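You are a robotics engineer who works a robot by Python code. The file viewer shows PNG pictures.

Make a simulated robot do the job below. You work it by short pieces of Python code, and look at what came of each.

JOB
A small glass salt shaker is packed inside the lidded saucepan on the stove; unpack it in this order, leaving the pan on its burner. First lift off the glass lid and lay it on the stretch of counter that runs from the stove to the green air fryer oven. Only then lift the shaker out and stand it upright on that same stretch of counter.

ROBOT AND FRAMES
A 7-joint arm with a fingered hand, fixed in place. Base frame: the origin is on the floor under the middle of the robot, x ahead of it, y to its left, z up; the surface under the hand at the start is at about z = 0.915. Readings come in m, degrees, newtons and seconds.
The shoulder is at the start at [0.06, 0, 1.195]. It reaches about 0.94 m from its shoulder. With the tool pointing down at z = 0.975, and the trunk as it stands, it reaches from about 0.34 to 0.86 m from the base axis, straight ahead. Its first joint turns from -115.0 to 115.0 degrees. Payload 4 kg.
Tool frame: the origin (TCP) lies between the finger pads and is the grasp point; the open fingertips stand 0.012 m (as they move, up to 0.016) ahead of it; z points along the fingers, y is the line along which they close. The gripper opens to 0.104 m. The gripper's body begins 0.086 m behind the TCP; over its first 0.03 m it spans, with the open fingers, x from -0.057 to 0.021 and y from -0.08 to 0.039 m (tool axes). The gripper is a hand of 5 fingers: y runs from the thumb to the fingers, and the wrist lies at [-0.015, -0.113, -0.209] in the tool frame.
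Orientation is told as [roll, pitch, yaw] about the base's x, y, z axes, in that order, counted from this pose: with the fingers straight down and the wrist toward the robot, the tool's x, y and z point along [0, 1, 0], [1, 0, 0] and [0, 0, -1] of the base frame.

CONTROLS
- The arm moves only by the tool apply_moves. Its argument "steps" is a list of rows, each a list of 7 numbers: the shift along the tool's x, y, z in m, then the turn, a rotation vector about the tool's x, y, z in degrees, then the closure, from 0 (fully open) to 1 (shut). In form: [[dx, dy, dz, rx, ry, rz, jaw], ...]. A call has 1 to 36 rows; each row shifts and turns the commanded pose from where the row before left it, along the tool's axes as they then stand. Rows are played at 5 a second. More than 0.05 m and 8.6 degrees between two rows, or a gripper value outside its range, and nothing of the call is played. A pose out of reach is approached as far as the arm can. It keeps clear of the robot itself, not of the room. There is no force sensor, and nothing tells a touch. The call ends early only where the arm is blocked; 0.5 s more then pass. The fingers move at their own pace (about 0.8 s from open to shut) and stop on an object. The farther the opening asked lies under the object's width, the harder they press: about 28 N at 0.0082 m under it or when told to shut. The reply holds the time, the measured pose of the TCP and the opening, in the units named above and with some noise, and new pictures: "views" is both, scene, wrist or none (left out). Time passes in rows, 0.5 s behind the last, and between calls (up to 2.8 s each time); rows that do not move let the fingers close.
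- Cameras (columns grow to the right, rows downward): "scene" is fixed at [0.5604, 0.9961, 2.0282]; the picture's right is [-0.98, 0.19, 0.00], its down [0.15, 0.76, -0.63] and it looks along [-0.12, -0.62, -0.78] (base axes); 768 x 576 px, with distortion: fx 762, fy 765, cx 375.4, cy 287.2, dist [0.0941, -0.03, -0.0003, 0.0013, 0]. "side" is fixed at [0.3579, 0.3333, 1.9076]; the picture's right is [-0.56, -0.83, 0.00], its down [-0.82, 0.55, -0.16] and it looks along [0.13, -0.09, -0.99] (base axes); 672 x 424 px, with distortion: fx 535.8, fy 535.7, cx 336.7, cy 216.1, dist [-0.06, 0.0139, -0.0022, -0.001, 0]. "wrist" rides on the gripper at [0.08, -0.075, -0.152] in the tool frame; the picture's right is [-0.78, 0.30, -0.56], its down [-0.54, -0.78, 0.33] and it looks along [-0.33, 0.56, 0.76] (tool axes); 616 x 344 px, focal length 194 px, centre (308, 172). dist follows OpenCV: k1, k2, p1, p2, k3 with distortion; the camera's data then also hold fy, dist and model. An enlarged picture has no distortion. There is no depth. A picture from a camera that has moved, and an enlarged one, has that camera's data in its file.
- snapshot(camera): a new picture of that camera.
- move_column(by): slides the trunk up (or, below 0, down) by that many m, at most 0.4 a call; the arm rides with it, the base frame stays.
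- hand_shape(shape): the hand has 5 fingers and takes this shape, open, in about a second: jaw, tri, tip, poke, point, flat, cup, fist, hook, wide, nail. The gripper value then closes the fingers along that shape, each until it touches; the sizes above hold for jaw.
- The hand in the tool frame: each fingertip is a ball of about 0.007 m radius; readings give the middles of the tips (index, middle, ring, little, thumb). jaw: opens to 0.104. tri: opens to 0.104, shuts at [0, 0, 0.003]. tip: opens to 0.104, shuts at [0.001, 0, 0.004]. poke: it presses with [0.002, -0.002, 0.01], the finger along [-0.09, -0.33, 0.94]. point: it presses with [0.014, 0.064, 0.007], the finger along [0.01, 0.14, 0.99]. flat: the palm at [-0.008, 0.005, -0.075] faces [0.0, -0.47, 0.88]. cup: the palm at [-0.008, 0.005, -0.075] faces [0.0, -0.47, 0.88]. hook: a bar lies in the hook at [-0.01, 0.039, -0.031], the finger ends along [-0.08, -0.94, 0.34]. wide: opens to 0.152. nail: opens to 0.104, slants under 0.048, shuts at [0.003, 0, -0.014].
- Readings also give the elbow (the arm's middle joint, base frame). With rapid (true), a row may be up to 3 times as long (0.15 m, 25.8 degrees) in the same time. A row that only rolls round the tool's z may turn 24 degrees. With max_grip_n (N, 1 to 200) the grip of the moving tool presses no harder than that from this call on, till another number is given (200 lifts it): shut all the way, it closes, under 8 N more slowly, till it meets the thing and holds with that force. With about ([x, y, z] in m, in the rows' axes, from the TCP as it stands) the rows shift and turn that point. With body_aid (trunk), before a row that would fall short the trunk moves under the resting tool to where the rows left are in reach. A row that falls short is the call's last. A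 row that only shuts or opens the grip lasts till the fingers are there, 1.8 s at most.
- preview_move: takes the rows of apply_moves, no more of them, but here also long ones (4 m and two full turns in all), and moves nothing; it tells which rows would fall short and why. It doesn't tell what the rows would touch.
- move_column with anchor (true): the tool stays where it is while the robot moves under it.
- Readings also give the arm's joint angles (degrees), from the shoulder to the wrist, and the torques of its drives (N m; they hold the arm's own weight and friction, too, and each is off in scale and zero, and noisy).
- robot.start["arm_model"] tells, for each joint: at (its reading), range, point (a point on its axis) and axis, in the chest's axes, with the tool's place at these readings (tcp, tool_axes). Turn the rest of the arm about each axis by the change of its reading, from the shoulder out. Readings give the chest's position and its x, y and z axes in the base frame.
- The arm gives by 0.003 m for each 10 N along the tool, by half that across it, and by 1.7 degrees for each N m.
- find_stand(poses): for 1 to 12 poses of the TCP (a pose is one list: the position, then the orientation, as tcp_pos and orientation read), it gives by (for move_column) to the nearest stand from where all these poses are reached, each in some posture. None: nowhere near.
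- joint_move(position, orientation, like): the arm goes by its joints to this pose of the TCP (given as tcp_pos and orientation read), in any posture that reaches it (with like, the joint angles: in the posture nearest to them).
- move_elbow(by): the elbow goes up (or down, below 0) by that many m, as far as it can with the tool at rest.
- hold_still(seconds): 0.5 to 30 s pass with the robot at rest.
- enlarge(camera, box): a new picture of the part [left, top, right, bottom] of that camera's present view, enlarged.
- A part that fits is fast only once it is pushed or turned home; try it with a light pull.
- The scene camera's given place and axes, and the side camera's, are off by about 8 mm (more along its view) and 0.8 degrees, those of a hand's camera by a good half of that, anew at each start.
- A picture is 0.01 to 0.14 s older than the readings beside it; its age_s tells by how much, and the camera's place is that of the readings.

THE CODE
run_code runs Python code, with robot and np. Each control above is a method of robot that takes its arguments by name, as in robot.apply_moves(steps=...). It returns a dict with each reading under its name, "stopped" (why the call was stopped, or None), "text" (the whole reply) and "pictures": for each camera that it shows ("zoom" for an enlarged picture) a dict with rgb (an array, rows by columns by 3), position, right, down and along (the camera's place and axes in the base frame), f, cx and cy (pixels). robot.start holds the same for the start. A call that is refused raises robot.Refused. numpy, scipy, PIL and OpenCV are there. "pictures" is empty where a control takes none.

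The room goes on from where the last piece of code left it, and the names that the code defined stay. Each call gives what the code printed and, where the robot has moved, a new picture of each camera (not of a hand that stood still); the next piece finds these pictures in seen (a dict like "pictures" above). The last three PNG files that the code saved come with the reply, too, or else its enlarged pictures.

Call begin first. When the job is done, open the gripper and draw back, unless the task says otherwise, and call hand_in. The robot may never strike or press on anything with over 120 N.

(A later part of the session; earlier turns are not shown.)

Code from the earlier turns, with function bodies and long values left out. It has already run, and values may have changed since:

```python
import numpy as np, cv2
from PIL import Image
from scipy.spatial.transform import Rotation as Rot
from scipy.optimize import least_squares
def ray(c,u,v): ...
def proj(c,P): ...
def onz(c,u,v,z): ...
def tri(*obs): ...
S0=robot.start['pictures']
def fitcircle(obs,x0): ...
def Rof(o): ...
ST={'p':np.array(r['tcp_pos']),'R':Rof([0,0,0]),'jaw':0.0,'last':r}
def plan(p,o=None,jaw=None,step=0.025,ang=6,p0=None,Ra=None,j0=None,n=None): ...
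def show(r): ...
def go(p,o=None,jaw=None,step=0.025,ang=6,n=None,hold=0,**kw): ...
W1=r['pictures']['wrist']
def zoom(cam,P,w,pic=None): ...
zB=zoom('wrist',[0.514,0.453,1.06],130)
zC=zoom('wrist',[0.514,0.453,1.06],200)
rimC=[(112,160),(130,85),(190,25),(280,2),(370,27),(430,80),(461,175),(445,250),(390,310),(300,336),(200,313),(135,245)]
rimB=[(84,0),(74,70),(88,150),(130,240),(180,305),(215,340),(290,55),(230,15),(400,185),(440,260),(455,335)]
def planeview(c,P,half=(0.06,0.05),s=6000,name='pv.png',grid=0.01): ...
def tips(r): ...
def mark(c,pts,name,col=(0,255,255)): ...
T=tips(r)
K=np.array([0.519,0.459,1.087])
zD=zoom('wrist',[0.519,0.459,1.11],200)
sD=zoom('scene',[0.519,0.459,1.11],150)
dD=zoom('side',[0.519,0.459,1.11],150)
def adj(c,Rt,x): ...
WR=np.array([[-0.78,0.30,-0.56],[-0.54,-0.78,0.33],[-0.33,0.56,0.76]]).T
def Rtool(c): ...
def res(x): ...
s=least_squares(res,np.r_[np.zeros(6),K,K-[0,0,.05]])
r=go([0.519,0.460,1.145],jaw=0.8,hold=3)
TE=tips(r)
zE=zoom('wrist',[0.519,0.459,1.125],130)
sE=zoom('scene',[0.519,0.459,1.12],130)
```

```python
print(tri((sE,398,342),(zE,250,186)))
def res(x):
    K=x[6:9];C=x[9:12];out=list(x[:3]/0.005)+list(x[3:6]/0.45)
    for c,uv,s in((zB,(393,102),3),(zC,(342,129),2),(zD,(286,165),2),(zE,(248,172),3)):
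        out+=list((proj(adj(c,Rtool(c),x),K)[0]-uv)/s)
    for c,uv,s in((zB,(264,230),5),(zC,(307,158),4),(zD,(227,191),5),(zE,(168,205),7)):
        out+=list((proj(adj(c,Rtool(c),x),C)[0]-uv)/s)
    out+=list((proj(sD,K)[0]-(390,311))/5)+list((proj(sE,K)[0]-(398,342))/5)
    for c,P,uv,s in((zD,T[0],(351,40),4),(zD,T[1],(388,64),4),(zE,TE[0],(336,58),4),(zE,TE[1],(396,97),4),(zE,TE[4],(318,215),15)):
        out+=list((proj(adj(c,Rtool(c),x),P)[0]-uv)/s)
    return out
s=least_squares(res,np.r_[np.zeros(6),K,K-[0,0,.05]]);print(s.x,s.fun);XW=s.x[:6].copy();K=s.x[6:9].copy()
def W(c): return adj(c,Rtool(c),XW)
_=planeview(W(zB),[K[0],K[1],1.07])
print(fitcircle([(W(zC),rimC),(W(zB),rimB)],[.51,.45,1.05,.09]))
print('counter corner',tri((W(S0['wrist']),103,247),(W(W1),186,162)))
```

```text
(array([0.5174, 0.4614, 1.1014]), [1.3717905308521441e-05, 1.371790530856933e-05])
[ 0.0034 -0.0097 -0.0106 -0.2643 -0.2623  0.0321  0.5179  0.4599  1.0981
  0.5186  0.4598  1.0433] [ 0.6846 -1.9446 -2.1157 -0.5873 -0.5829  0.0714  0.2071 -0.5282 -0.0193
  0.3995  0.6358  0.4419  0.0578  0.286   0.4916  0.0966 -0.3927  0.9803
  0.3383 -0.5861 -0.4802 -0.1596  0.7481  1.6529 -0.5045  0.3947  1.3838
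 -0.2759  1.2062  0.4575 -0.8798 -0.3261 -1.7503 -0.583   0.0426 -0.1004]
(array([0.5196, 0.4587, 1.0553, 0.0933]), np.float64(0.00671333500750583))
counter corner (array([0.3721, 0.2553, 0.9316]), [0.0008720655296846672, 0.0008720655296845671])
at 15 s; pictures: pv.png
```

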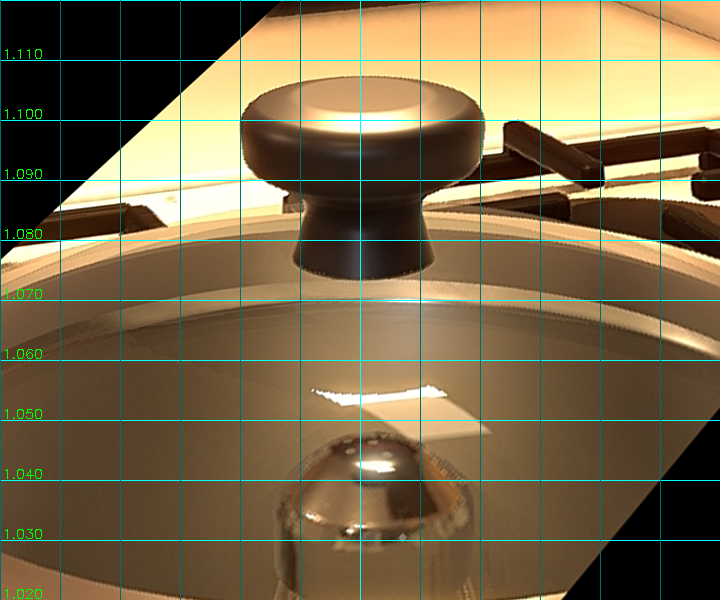

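```python
r=go([0.519,0.460,1.145],jaw=0.33,hold=2)
r=go([0.519,0.460,1.095],step=0.01,hold=2);rF=r
print(r['fingertips']);TF=tips(r);print(TF)
zF=zoom('wrist',[0.519,0.459,1.095],170)
sF=zoom('scene',[0.513,0.459,1.095],130)
print(proj(W(zF),K),proj(zF,K),proj(W(zF),r['tcp_pos']),proj(sF,r['tcp_pos']))
```

```text
t 16.2 tcp [0.5181, 0.4595, 1.1439] ori [0.0, -0.1, 35.1] w 0.0704 stopped None | cmd [0.519 0.46  1.145]
  q [-55.8, 36.6, -16.4, 75.1, 6.2, 32.7, 6.5] tau [-0.27, -21.43, -1.83, -11.73, -0.07, -0.75, -0.01] elbow [0.1734, 0.1715, 1.4756]
t 17.9 tcp [0.5198, 0.458, 1.0939] ori [0.0, 0.0, 35.1] w 0.0704 stopped None | cmd [0.519 0.46  1.095]
  q [-55.2, 39.9, -15.3, 78.4, 6.6, 26.0, 6.4] tau [-0.08, -21.39, -1.65, -10.87, -0.05, -0.83, 0.0] elbow [0.188, 0.1861, 1.4635]
[[0.0089, 0.0404, 0.0036], [-0.0088, 0.0419, 0.0045], [-0.0257, -0.0064, -0.0553], [-0.0366, -0.0075, -0.0625], [-0.0005, -0.0428, 0.0036]]
[[0.5477 0.4885 1.0903]
 [0.5591 0.4749 1.0894]
 [0.5293 0.4333 1.1492]
 [0.5347 0.4237 1.1564]
 [0.4851 0.433  1.0903]]
[[307.664  157.4341]] [[312.8348 173.6372]] [[307.2177 163.3928]] [[357.5479 294.9282]]
at 18 s; pictures: scene, wrist, side, 042_zoom.png, 044_zoom.png
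```

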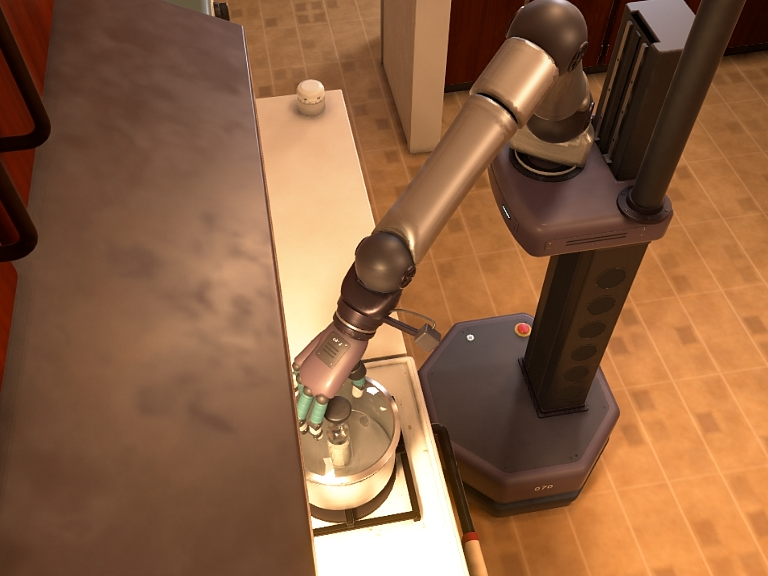

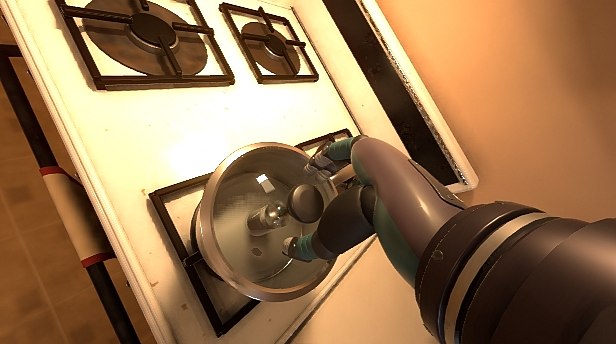

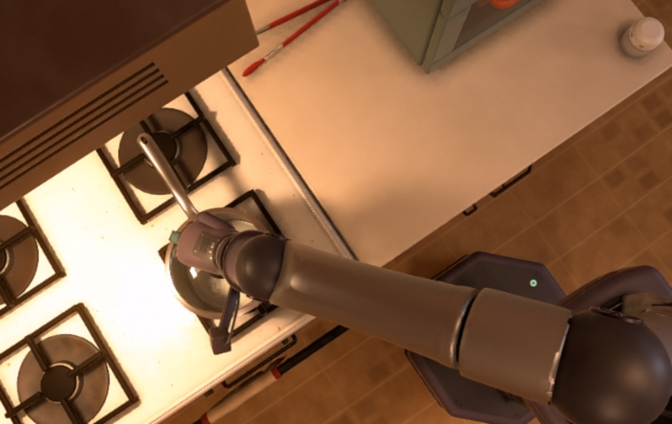

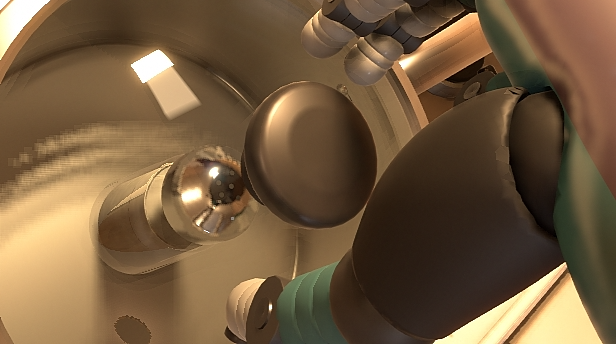

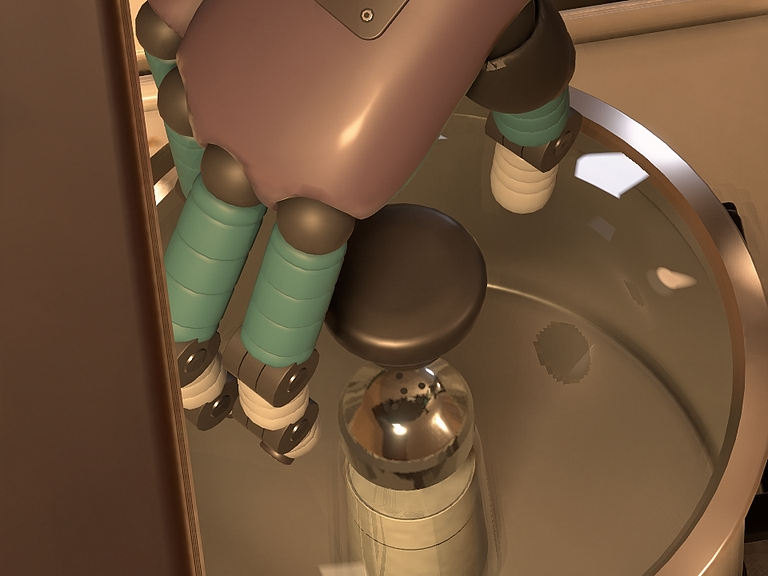

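```python
r=go([0.517,0.461,1.093],hold=1)
r=go(ST['p'],jaw=0.55,n=2,hold=1,max_grip_n=20)
r=go(ST['p'],jaw=1.0,n=5,hold=3);rG=r
print(r['fingertips']);print(tips(r))
zG=zoom('wrist',[0.519,0.459,1.095],170)
sG=zoom('scene',[0.513,0.459,1.095],130)
```

```text
t 18.8 tcp [0.517, 0.4594, 1.0919] ori [0.0, -0.1, 35.1] w 0.0704 stopped None | cmd [0.517 0.461 1.093]
  q [-55.6, 40.0, -15.5, 78.7, 6.5, 25.7, 6.9] tau [-0.66, -21.49, -2.11, -10.95, -0.09, -0.83, 0.03] elbow [0.1897, 0.1848, 1.4632]
t 20.5 tcp [0.5168, 0.4594, 1.0917] ori [0.0, -0.1, 35.1] w 0.0461 stopped None | cmd [0.517 0.461 1.093]
  q [-55.6, 40.0, -15.5, 78.7, 6.5, 25.7, 6.9] tau [-0.21, -22.0, -1.8, -11.31, -0.05, -0.74, -0.01] elbow [0.1897, 0.1848, 1.4632]
t 23.7 tcp [0.5159, 0.4589, 1.0927] ori [0.0, 0.0, 35.1] w 0.0288 stopped None | cmd [0.517 0.461 1.093]
  q [-55.6, 39.9, -15.5, 78.9, 6.5, 25.6, 6.8] tau [-0.07, -24.7, -2.13, -12.68, -0.06, -0.99, -0.02] elbow [0.184, 0.1852, 1.462]
[[0.009, 0.0224, 0.0042], [-0.0093, 0.021, 0.003], [-0.025, -0.0044, -0.0649], [-0.037, -0.0062, -0.0704], [0.0008, -0.0184, 0.0017]]
[[0.5291 0.4791 1.0885]
 [0.5384 0.4634 1.0897]
 [0.5267 0.4359 1.1576]
 [0.5321 0.4251 1.1631]
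 [0.5004 0.449  1.091 ]]
at 24 s; pictures: scene, wrist, side, 050_zoom.png, 052_zoom.png
```

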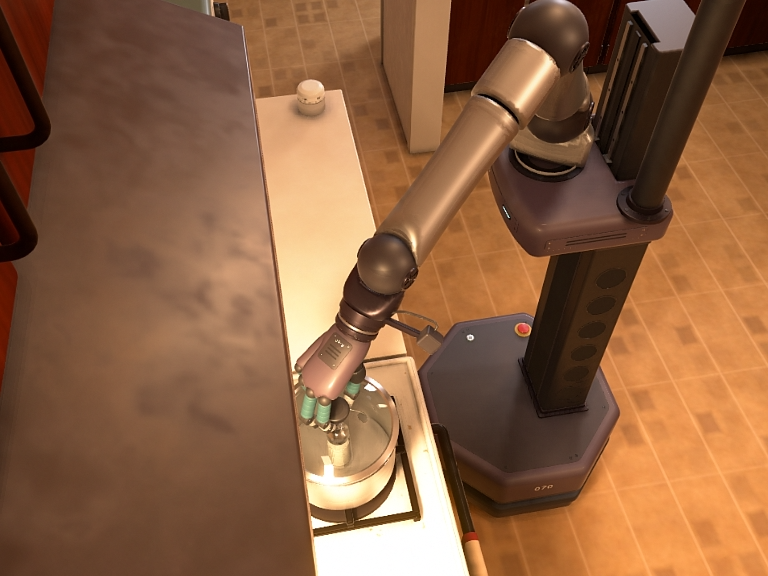

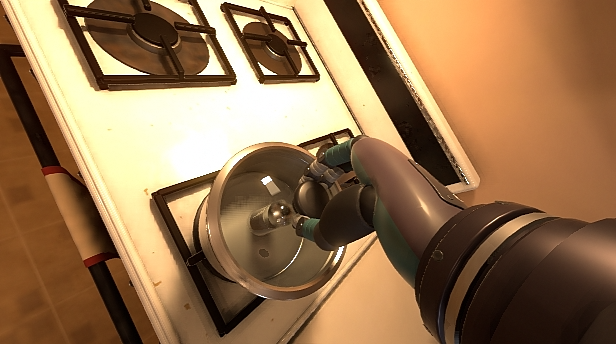

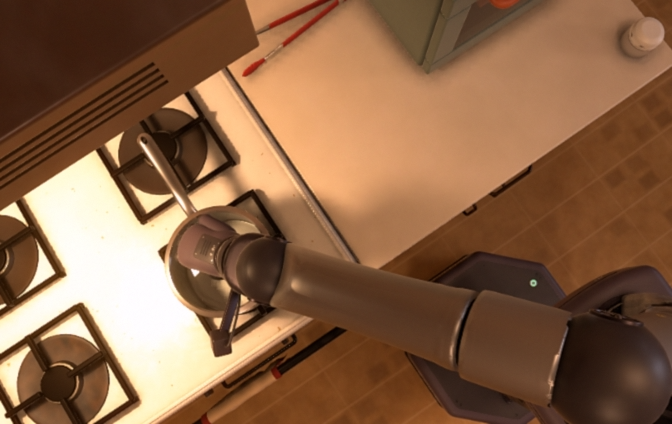

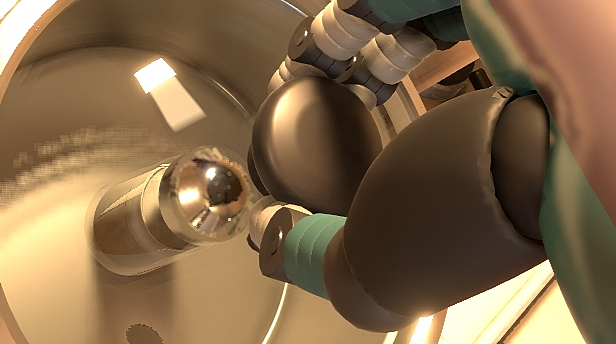

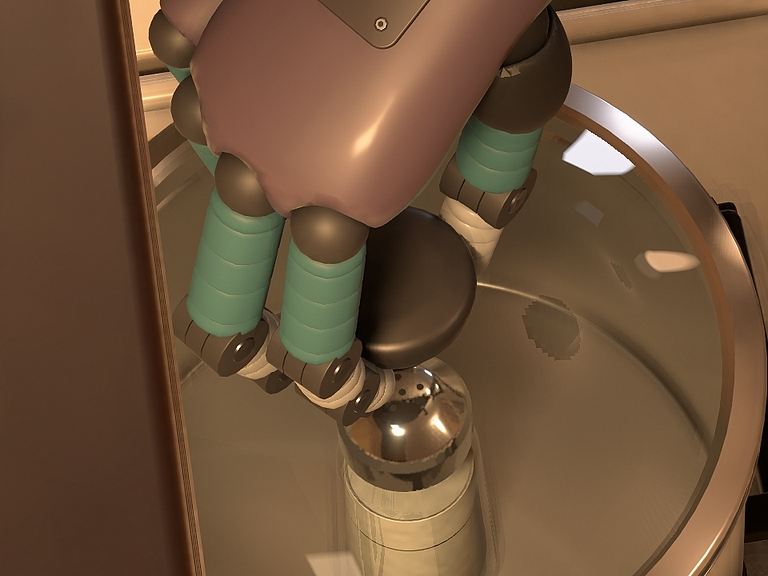

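```python
r=go(ST['p']+[0,0,0.03],step=0.005,hold=2);rH=r
print(r['fingertips'])
zH=zoom('wrist',[0.519,0.459,1.09],320)
sH=zoom('scene',[0.50,0.459,1.08],200)
```

```text
t 25.6 tcp [0.5171, 0.4575, 1.1241] ori [0.0, 0.0, 35.1] w 0.0289 stopped None | cmd [0.517 0.461 1.123]
  q [-56.9, 37.6, -17.6, 77.2, 8.0, 29.8, 5.5] tau [-0.42, -23.73, -2.49, -13.82, -0.01, -0.97, 0.0] elbow [0.178, 0.1782, 1.4744]
[[0.0082, 0.022, 0.003], [-0.0093, 0.021, 0.003], [-0.025, -0.0044, -0.0649], [-0.037, -0.0062, -0.0704], [0.0008, -0.0184, 0.0017]]
at 26 s; pictures: scene, wrist, side, 056_zoom.png, 058_zoom.png
```

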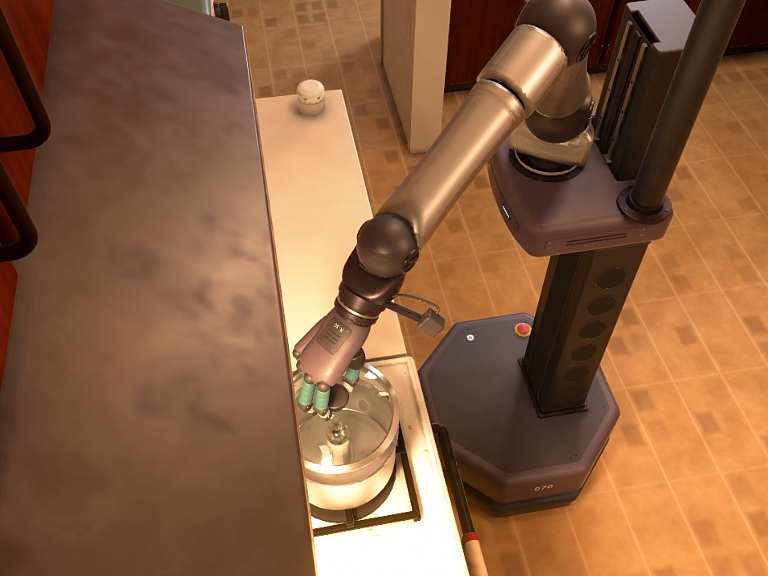

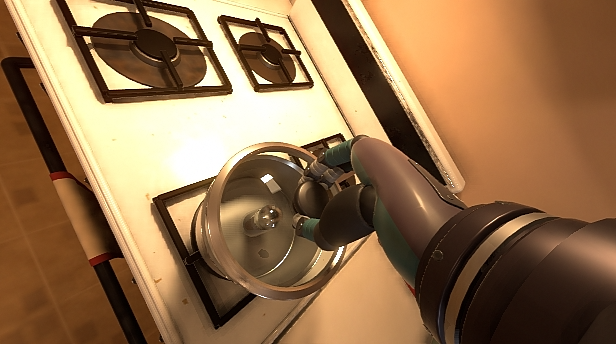

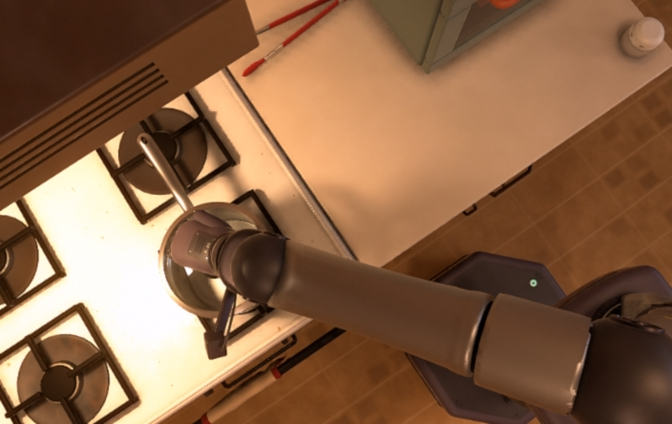

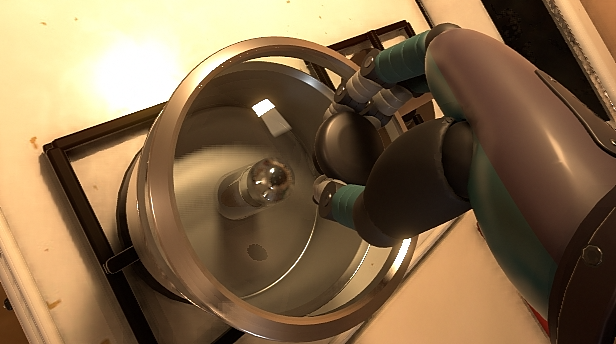

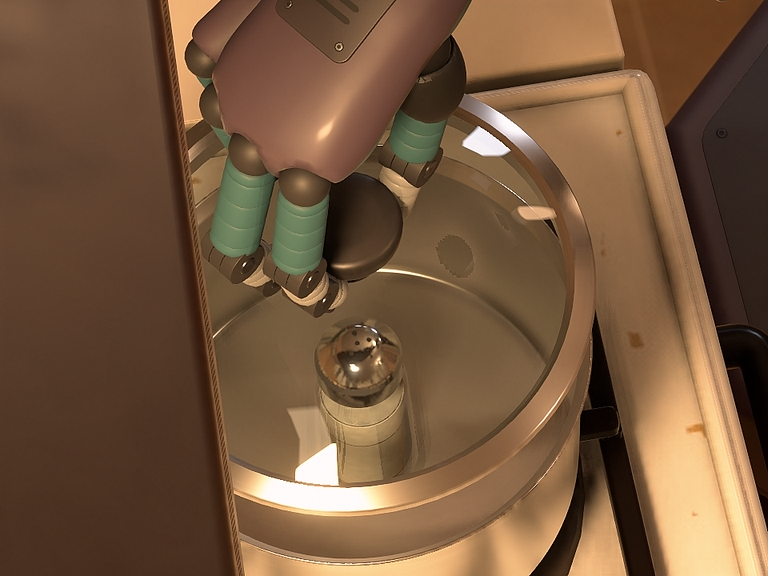

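```python
r=go([0.517,0.461,1.17],step=0.01)
r=go([0.55,0.12,1.17],[0,0,20],step=0.015,hold=2);rI=r
print(r['fingertips'])
zI=zoom('wrist',np.array(r['tcp_pos'])-[0,0,0.035],320)
sI=zoom('scene',np.array(r['tcp_pos'])-[0,0,0.035],200)
dI=zoom('side',np.array(r['tcp_pos'])-[0,0,0.035],260)
```

```text
t 27.1 tcp [0.5154, 0.4586, 1.1701] ori [0.0, 0.0, 35.1] w 0.0286 stopped None | cmd [0.517 0.461 1.17 ]
  q [-57.1, 34.9, -18.2, 73.5, 7.0, 36.3, 6.0] tau [-0.27, -23.52, -2.25, -14.32, -0.06, -0.98, 0.03] elbow [0.1664, 0.1699, 1.4803]
t 33.0 tcp [0.5494, 0.1193, 1.1711] ori [0.1, 0.1, 20.2] w 0.0281 stopped None | cmd [0.55 0.12 1.17]
  q [-22.3, 13.4, -14.8, 103.3, 21.5, 28.7, -26.9] tau [-0.38, -14.63, -0.32, -12.91, 0.33, -0.99, 0.0] elbow [0.1357, 0.0305, 1.5395]
[[0.0084, 0.0212, 0.0029], [-0.0088, 0.0198, 0.0027], [-0.0252, -0.004, -0.0648], [-0.037, -0.0062, -0.0704], [0.0011, -0.0195, 0.0019]]
at 33 s; pictures: scene, wrist, side, 063_zoom.png, 065_zoom.png, 067_zoom.png
```

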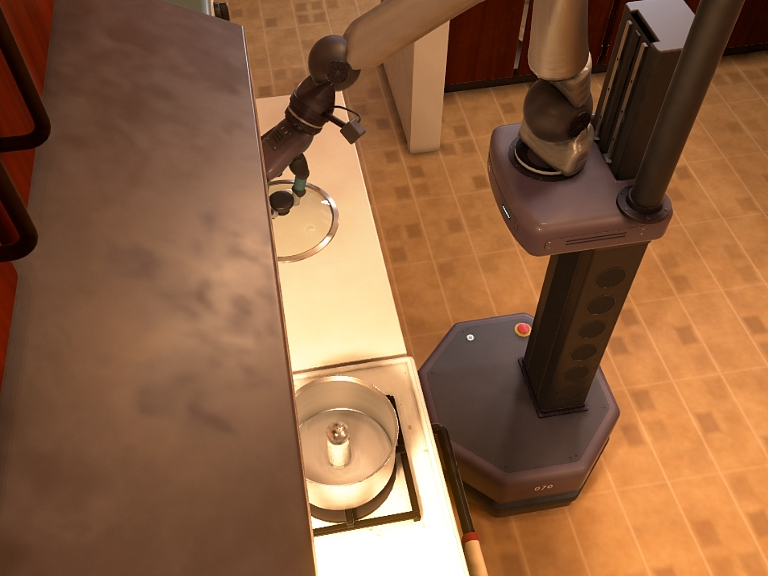

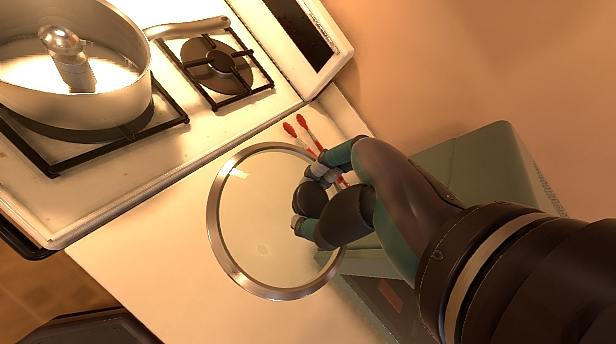

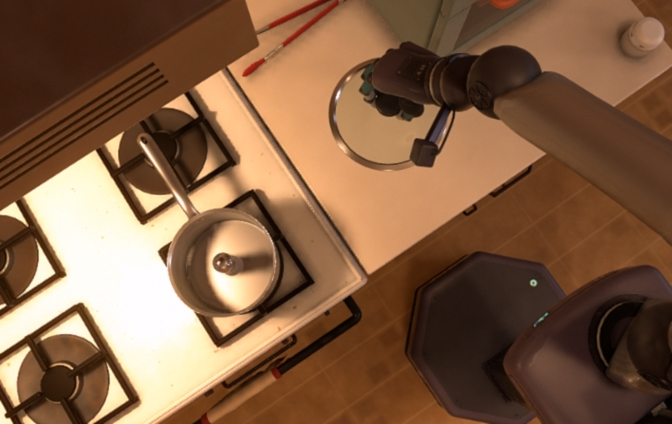

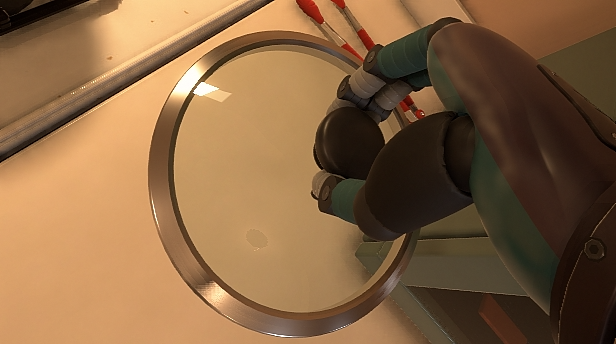

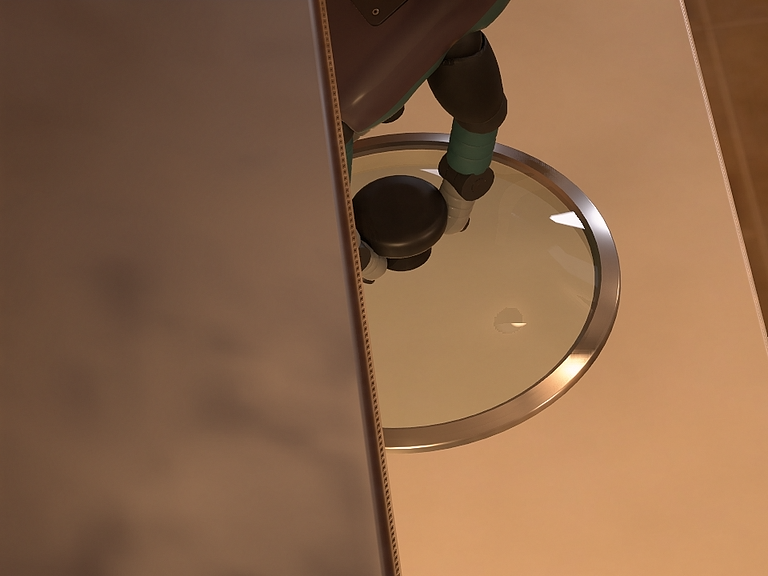

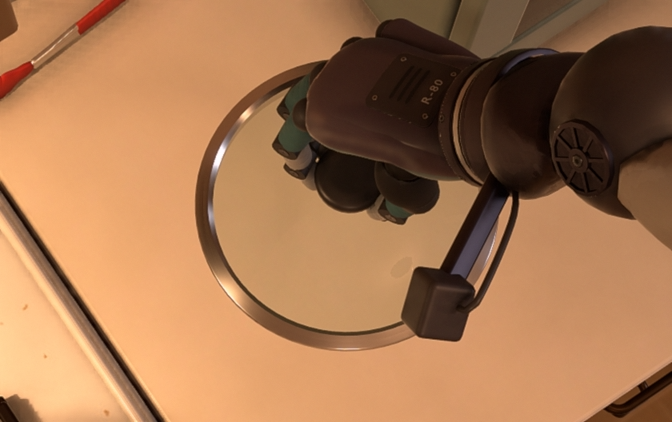

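```python
WI=seen['wrist'];SI=seen['side'];CI=seen['scene']
def edgepts(c,guess,n=40,half=6):
    return guess
def fit3d(obs,x0,rad=None):
    def res(p):
        n=np.array([p[3],p[4],1.]);n/=np.linalg.norm(n);out=[]
        for c,pts in obs:
            for u,v in pts:
                o,d=ray(c,u,v);q=o+d*((p[:3]-o)@n)/(d@n);out.append(np.linalg.norm(q-p[:3])-(rad or p[5]))
        return out
    s=least_squares(res,x0);return s.x,np.abs(s.fun).max()
lidW=[(148,170),(157,120),(185,72),(225,42),(275,30),(320,37),(155,220),(180,275),(225,318),(290,337),(345,327),(385,298),(412,255)]
lidS=[(400,132),(450,134),(510,147),(570,180),(608,225),(621,280),(605,345),(560,398),(490,435),(420,451)]
lidD=[(195,205),(207,150),(245,97),(300,66),(205,260),(245,315),(300,345),(345,350),(400,342)]
x0=[.55,.12,1.13,0,0,.092]
for rad in(.091,.093): print(fit3d([(W(zI),lidW)],x0,rad))
print('nom',fit3d([(zI,lidW)],x0,.092))
print('scene',fit3d([(sI,lidS)],x0,.092))
print('side',fit3d([(dI,lidD)],x0,.092))
print('all',fit3d([(W(zI),lidW),(sI,lidS),(dI,lidD)],x0))
# same fit for the lid when it lay level on the pan
print('level',fit3d([(W(zC),rimC)],[.52,.46,1.05,0,0,.09],.092))
a=robot.enlarge(camera='wrist',box=[20,170,160,270])['pictures']['zoom']
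b=robot.enlarge(camera='side',box=[310,230,410,300])['pictures']['zoom']
c_=robot.enlarge(camera='scene',box=[350,320,450,395])['pictures']['zoom']
```

```text
(array([ 0.5555,  0.118 ,  1.1337, -0.0049,  0.0363,  0.092 ]), np.float64(0.00029740251777203575))
(array([ 0.558 ,  0.1169,  1.1293, -0.0049,  0.0363,  0.092 ]), np.float64(0.00030397024336374645))
nom (array([0.5659, 0.1181, 1.1201, 0.001 , 0.0336, 0.092 ]), np.float64(0.0003006698249225642))
scene (array([ 0.54  ,  0.1046,  1.1215, -0.0057,  0.0343,  0.092 ]), np.float64(0.00042701472589709577))
side (array([0.5541, 0.1065, 1.1263, 0.0527, 0.0882, 0.092 ]), np.float64(0.0006042996743322315))
all (array([ 0.547 ,  0.1203,  1.1421, -0.0538,  0.0909,  0.0871]), np.float64(0.009801221068142796))
level (array([ 0.5219,  0.4605,  1.0484, -0.0391, -0.001 ,  0.09  ]), np.float64(0.0007095008217431892))
at 33 s; pictures: 069_zoom.png, 070_zoom.png, 071_zoom.png
```

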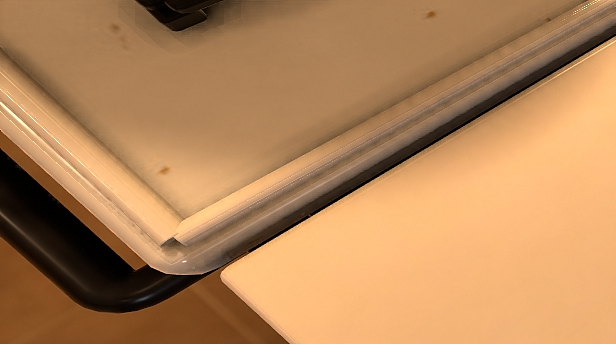

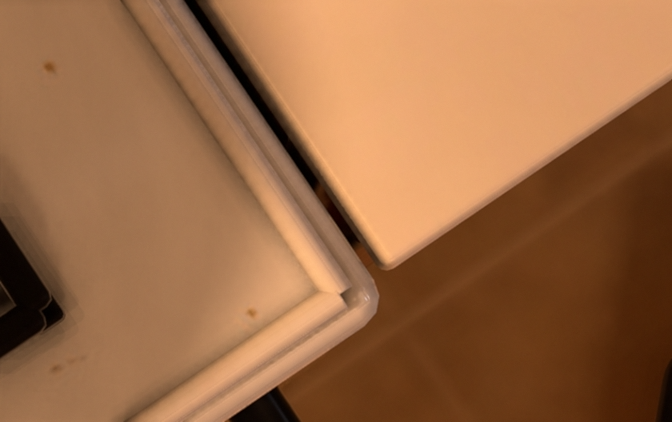

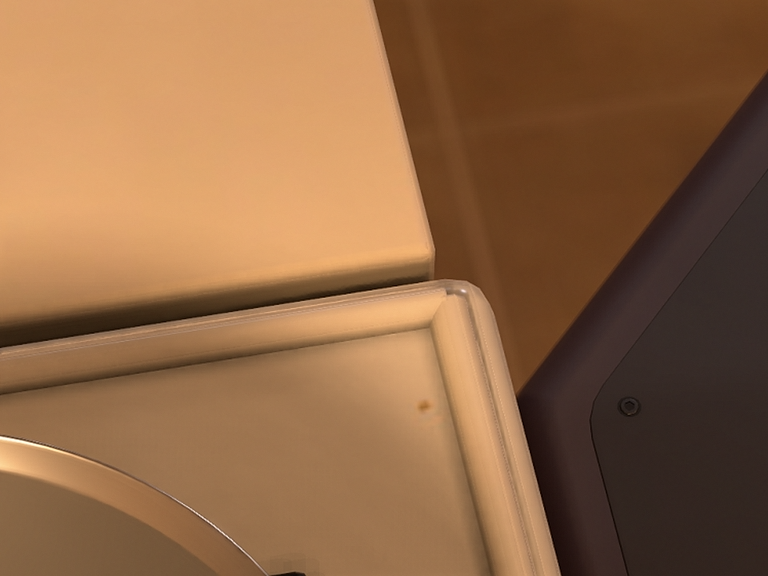

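```python
print(tri((W(a),223,273),(b,386,264),(c_,431,252)))
print(tri((W(a),223,273),(b,386,264)))
print(tri((W(a),223,273),(c_,431-40,252+4)))
print(tri((b,386,264),(c_,431-40,252+4)))
print(tri((W(a),223,273),(W(W1),186,162)))
print('tong',tri((W(S0['wrist']),239,101),(W(WI),284,123),(SI,244,75)))
print('tong',tri((W(S0['wrist']),239,101),(W(WI),284,123)))
r=go([0.635,0.11,1.10],[0,0,15],step=0.015)
r=go([0.635,0.11,1.005],step=0.012,hold=2);rJ=r
zJ=zoom('wrist',np.array(r['tcp_pos'])-[0,0,0.035],320)
dJ=zoom('side',np.array(r['tcp_pos'])-[0,0,0.035],260)
```

```text
(array([0.3687, 0.2588, 0.9088]), [0.0062130474568121595, 0.006007000837310174, 0.008298134021737343])
(array([0.3739, 0.2564, 0.9254]), [0.0034379896880836923, 0.003437989688083696])
(array([0.3723, 0.2616, 0.9097]), [0.002016192816250699, 0.002016192816250696])
(array([0.3697, 0.2529, 0.8976]), [0.0016332092713540601, 0.0016332092713540088])
(array([0.374 , 0.2616, 0.9135]), [0.0012036145971367673, 0.0012036145971367708])
tong (array([0.8116, 0.2426, 0.9466]), [0.0025269807628168607, 0.00358024508379446, 0.0038312696632444715])
tong (array([0.7445, 0.2312, 1.0179]), [0.0010631804986633185, 0.0010631804986634308])
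t 35.3 tcp [0.6355, 0.1078, 1.1008] ori [0.0, -0.2, 15.2] w 0.028 stopped None | cmd [0.635 0.11  1.1  ]
  q [-17.5, 30.6, -13.5, 92.4, 29.9, 22.9, -31.2] tau [-0.04, -20.3, -1.15, -12.79, 0.26, -0.91, 0.0] elbow [0.2312, 0.0547, 1.4969]
t 37.4 tcp [0.6342, 0.1082, 1.0051] ori [-0.1, 0.0, 15.3] w 0.028 stopped None | cmd [0.635 0.11  1.005]
  q [-8.8, 39.9, -1.6, 95.2, 34.1, 9.7, -39.2] tau [0.2, -22.19, 0.25, -10.52, 0.2, -0.86, -0.03] elbow [0.2791, 0.0331, 1.4627]
at 37 s; pictures: scene, wrist, side, 075_zoom.png, 077_zoom.png
```

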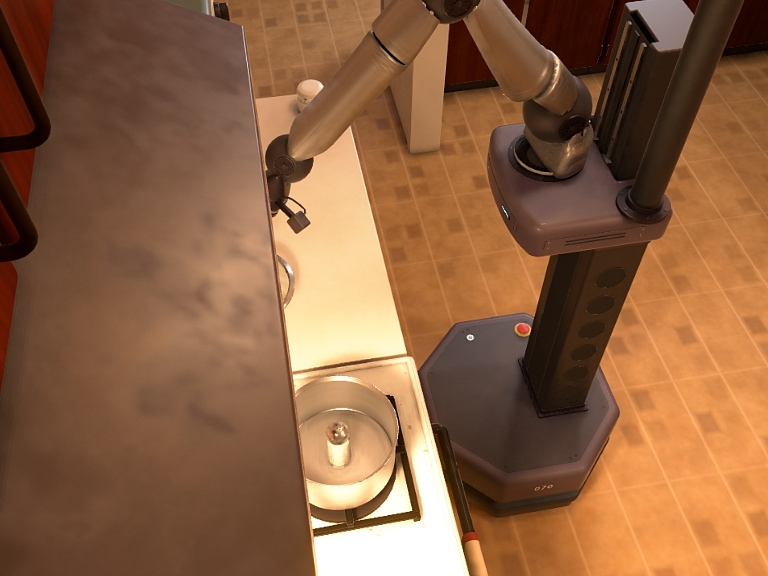

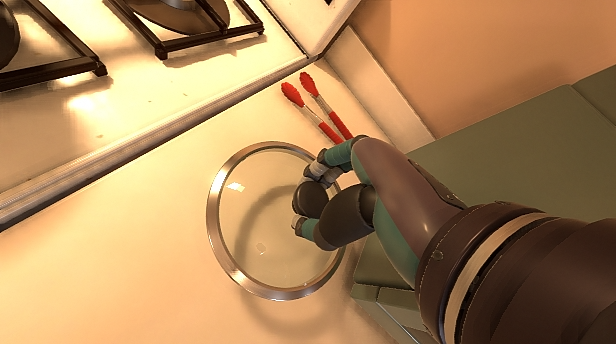

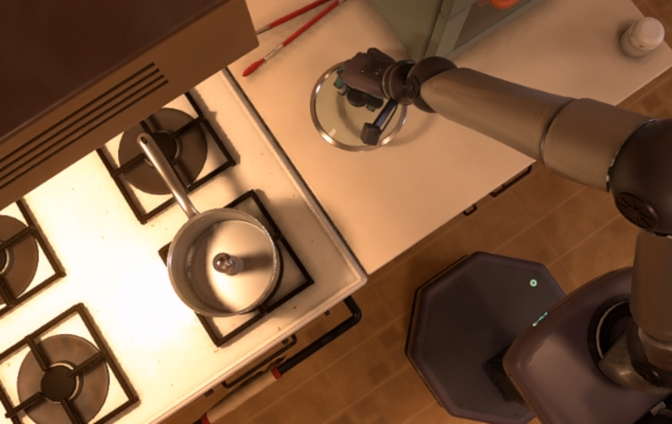

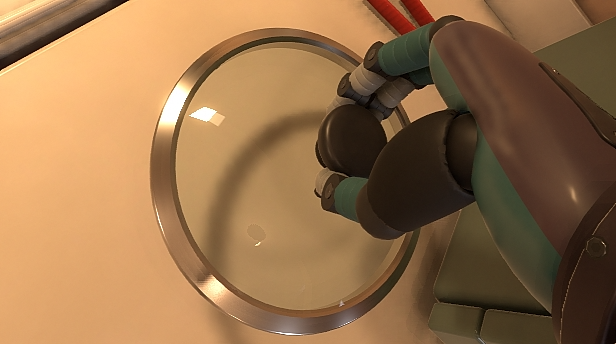

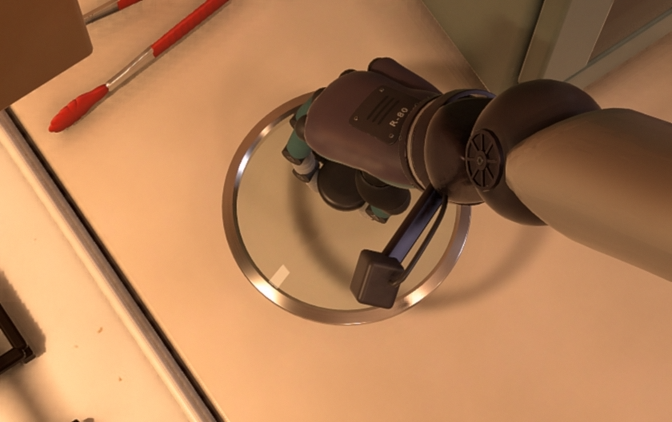

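```python
def wz(box): return robot.enlarge(camera='wrist',box=box)['pictures']['zoom']
BOX=[190,125,370,310]
def rimfit(c,p0):
    # dark-to-light inner edge of the rim, sampled on rays
    return None
def gray(c): return cv2.cvtColor(np.ascontiguousarray(c['rgb']),cv2.COLOR_RGB2GRAY).astype(np.float32)
def shift(g0,g1,box,m=10):
    l,t,rr,bb=box;tp=g0[t:bb,l:rr];se=g1[t-m:bb+m,l-m:rr+m]
    q=cv2.matchTemplate(se,tp,cv2.TM_CCOEFF_NORMED);_,mx,_,loc=cv2.minMaxLoc(q);return (loc[0]-m,loc[1]-m,round(mx,2))
r=go([0.635,0.11,0.985],step=0.007,hold=1)
ref=wz(BOX);Image.fromarray(ref['rgb']).save('a.png')
log=[]
for z in (0.981,0.977,0.973):
    r=go([0.635,0.11,z],hold=1);cur=wz(BOX);log.append(cur);print(r['fingertips'][0],r['fingertips'][4])
d=np.stack([gray(ref),gray(cur),gray(cur)],-1).astype(np.uint8);Image.fromarray(d).save('b.png');Image.fromarray(cur['rgb']).save('c.png')
```

```text
t 38.5 tcp [0.6359, 0.1089, 0.9852] ori [-0.1, 0.0, 15.3] w 0.028 stopped None | cmd [0.635 0.11  0.985]
  q [-6.7, 42.3, 1.3, 95.1, 34.2, 6.8, -40.6] tau [0.2, -23.04, 0.6, -10.13, 0.04, -0.85, -0.03] elbow [0.2934, 0.0292, 1.4525]
t 39.1 tcp [0.6356, 0.109, 0.9811] ori [-0.1, 0.0, 15.3] w 0.028 stopped None | cmd [0.635 0.11  0.981]
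  q [-6.3, 42.8, 1.9, 95.2, 34.1, 6.4, -40.8] tau [0.19, -22.63, 0.82, -10.34, 0.05, -0.84, -0.03] elbow [0.2997, 0.0239, 1.4511]
[0.0093, 0.0217, 0.0034] [0.0002, -0.0199, 0.0015]
t 39.7 tcp [0.6355, 0.1095, 0.9782] ori [-0.1, 0.0, 15.3] w 0.028 stopped None | cmd [0.635 0.11  0.977]
  q [-6.0, 43.2, 2.4, 95.2, 34.1, 5.8, -41.0] tau [0.15, -22.76, 0.83, -10.15, 0.04, -0.84, -0.03] elbow [0.2965, 0.0243, 1.451]
[0.0093, 0.0217, 0.0034] [0.0002, -0.0199, 0.0015]
t 40.4 tcp [0.6358, 0.1083, 0.9724] ori [-0.1, 0.0, 15.3] w 0.028 stopped None | cmd [0.635 0.11  0.973]
  q [-5.3, 43.7, 3.2, 95.3, 34.0, 5.1, -41.4] tau [0.16, -22.78, 0.93, -9.9, 0.04, -0.85, -0.02] elbow [0.2991, 0.0186, 1.4437]
[0.0093, 0.0217, 0.0034] [0.0002, -0.0199, 0.0015]
at 40 s; pictures: scene, wrist, side, a.png, b.png, c.png
```

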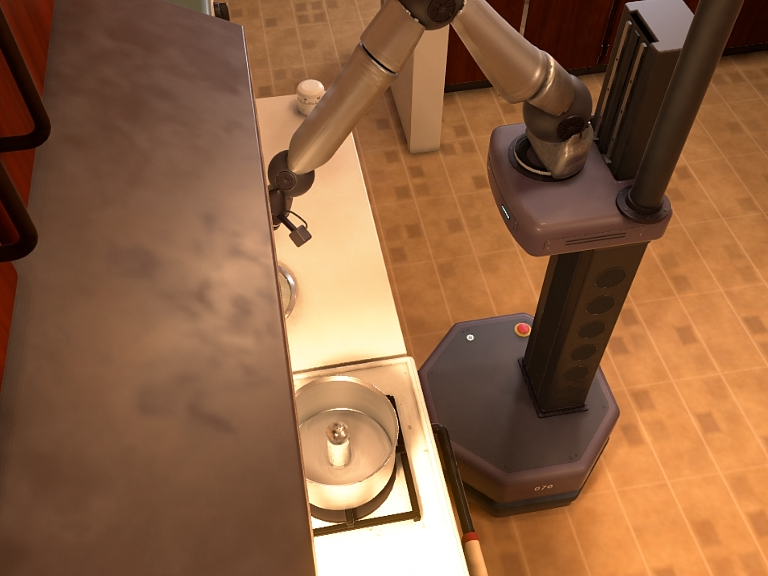

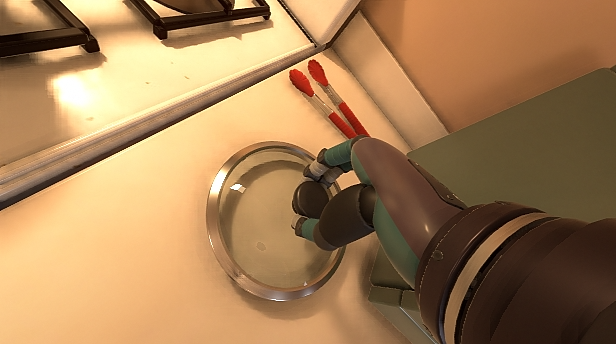

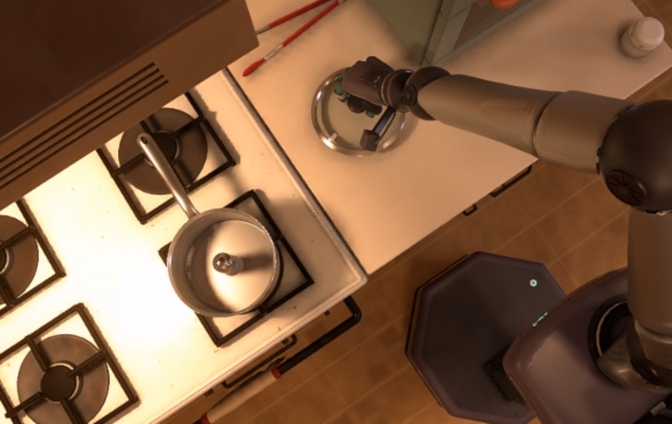

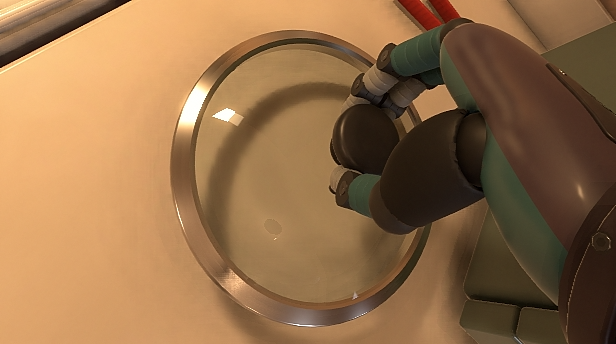

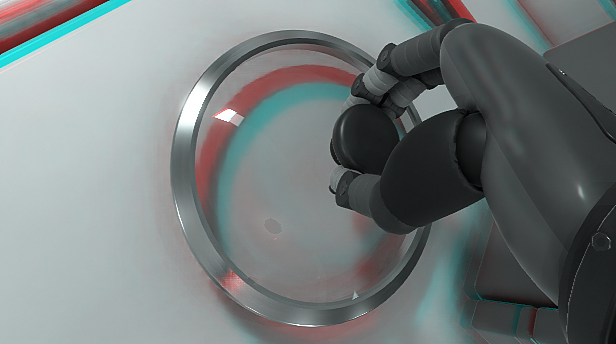

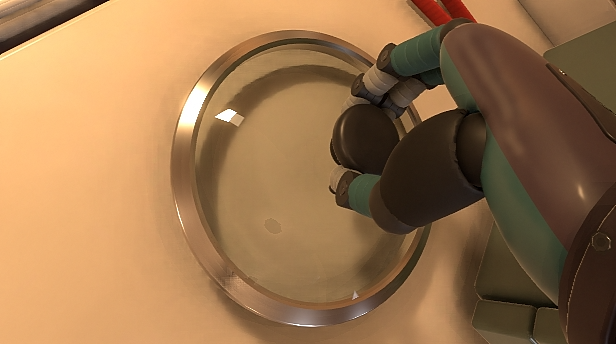

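```python
t0=np.array(r['joint torques'])
for z in np.arange(0.9705,0.951,-0.0025):
    r=go([0.635,0.11,z],hold=1);dt=np.array(r['joint torques'])-t0
    if dt[3]>1.2 or dt[5]>0.2: print('touch',dt);break
cur=wz(BOX)
d=np.stack([gray(ref),gray(cur),gray(cur)],-1).astype(np.uint8);Image.fromarray(d).save('b.png');Image.fromarray(cur['rgb']).save('c.png')
sJ=zoom('scene',[0.54,0.11,0.925],130);Image.fromarray(sJ['rgb']).save('a.png')
```

```text
t 40.9 tcp [0.6355, 0.1082, 0.9701] ori [-0.1, 0.0, 15.3] w 0.028 stopped None | cmd [0.635  0.11   0.9705]
  q [-5.0, 44.1, 3.6, 95.2, 34.0, 4.8, -41.5] tau [0.21, -22.93, 1.01, -10.53, 0.0, -0.85, -0.02] elbow [0.3014, 0.0226, 1.4482]
t 41.3 tcp [0.635, 0.1085, 0.968] ori [-0.1, 0.0, 15.3] w 0.028 stopped None | cmd [0.635 0.11  0.968]
  q [-4.9, 44.3, 3.8, 95.2, 33.9, 4.5, -41.6] tau [0.21, -22.83, 1.06, -10.22, 0.02, -0.83, -0.03] elbow [0.3066, 0.0199, 1.4461]
t 42.0 tcp [0.6345, 0.1072, 0.9657] ori [-0.1, 0.0, 15.3] w 0.028 stopped None | cmd [0.635  0.11   0.9655]
  q [-4.3, 44.7, 4.4, 95.3, 33.8, 4.0, -41.9] tau [-0.04, -22.71, 1.13, -9.76, 0.04, -0.82, 0.01] elbow [0.305, 0.0207, 1.4422]
t 42.6 tcp [0.6357, 0.1072, 0.9628] ori [-0.1, 0.0, 15.3] w 0.028 stopped None | cmd [0.635 0.11  0.963]
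  q [-4.2, 45.0, 4.6, 95.1, 33.8, 3.8, -41.9] tau [0.24, -22.99, 1.21, -10.5, 0.0, -0.83, -0.02] elbow [0.3088, 0.0199, 1.4417]
t 43.3 tcp [0.6363, 0.1072, 0.9616] ori [-0.1, 0.0, 15.3] w 0.028 stopped None | cmd [0.635  0.11   0.9605]
  q [-3.9, 45.3, 5.0, 95.2, 33.7, 3.4, -42.1] tau [0.11, -22.92, 1.19, -9.73, -0.02, -0.84, -0.03] elbow [0.3088, 0.0186, 1.4359]
t 43.7 tcp [0.6354, 0.1068, 0.9602] ori [0.0, -0.2, 15.2] w 0.028 stopped None | cmd [0.635 0.11  0.958]
  q [-3.4, 45.6, 5.6, 95.2, 33.6, 3.0, -42.3] tau [-0.24, -21.43, 1.1, -8.6, -0.1, -0.63, -0.08] elbow [0.3113, 0.0153, 1.441]
touch [-0.4   1.35  0.17  1.3  -0.14  0.22 -0.06]
at 44 s; pictures: scene, wrist, side, b.png, c.png, a.png
```

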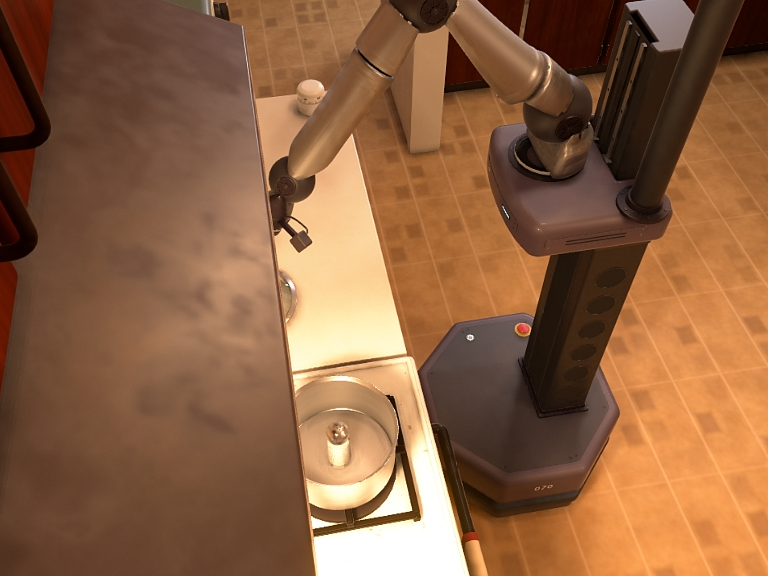

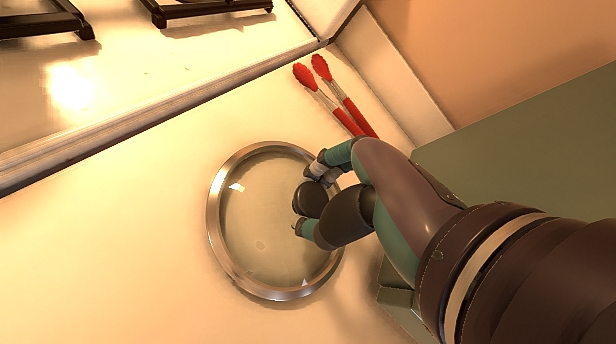

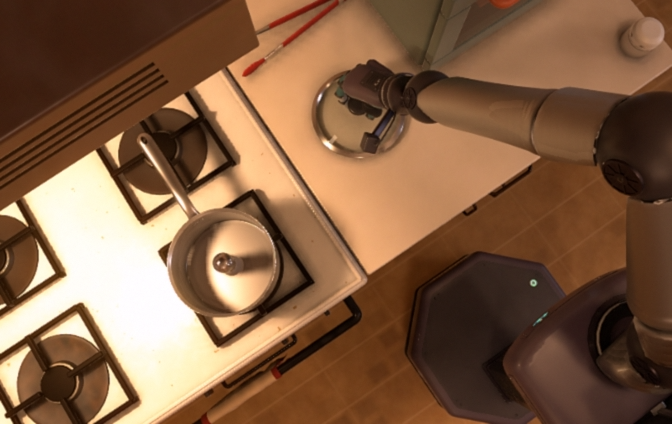

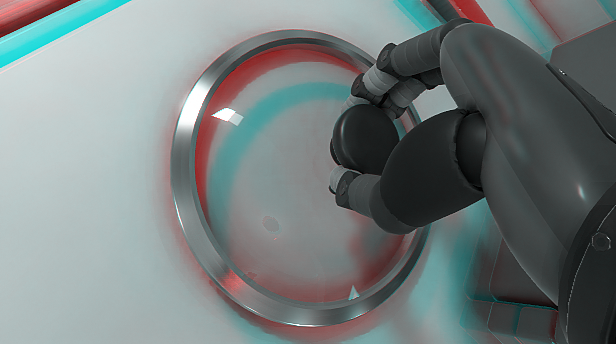

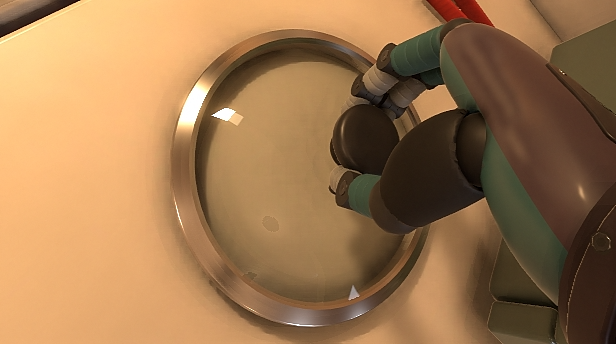

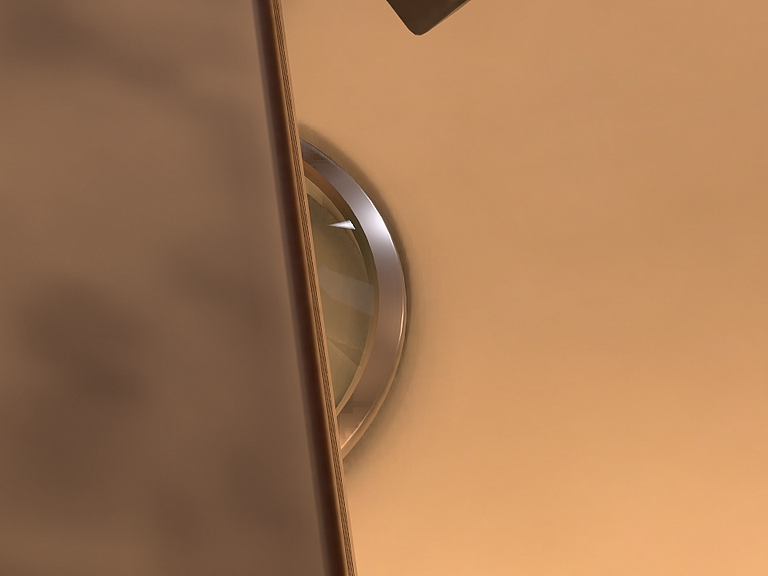

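```python
r=go([0.635,0.11,0.9565],hold=1)
r=go(ST['p'],jaw=0.72,n=2,hold=1)
r=go(ST['p'],jaw=0.35,n=8,hold=2)
print(r['fingertips'])
cur=wz(BOX);Image.fromarray(cur['rgb']).save('a.png')
```

```text
t 44.2 tcp [0.6359, 0.1075, 0.9596] ori [0.2, -0.2, 15.3] w 0.0274 stopped None | cmd [0.635  0.11   0.9565]
  q [-3.0, 45.8, 6.1, 95.1, 33.5, 2.9, -42.4] tau [-0.62, -19.71, 0.49, -8.58, -0.03, -0.56, -0.02] elbow [0.309, 0.0137, 1.4401]
t 45.1 tcp [0.6365, 0.1076, 0.9585] ori [0.1, -0.1, 15.3] w 0.0309 stopped None | cmd [0.635  0.11   0.9565]
  q [-3.4, 45.9, 5.6, 94.9, 33.5, 3.0, -42.2] tau [-0.61, -18.33, 0.14, -5.99, -0.03, -0.34, -0.03] elbow [0.3139, 0.0149, 1.4399]
t 48.2 tcp [0.6353, 0.1075, 0.955] ori [0.0, 0.0, 15.2] w 0.0653 stopped None | cmd [0.635  0.11   0.9565]
  q [-3.5, 46.0, 5.6, 95.0, 33.5, 2.8, -42.2] tau [-0.18, -21.62, 0.93, -8.48, 0.0, -0.55, -0.02] elbow [0.3139, 0.0149, 1.4399]
[[0.0084, 0.0407, 0.0039], [-0.0093, 0.042, 0.0045], [-0.0251, -0.0073, -0.0557], [-0.0371, -0.0079, -0.0622], [-0.0002, -0.0422, 0.0021]]
at 48 s; pictures: scene, wrist, side, a.png
```

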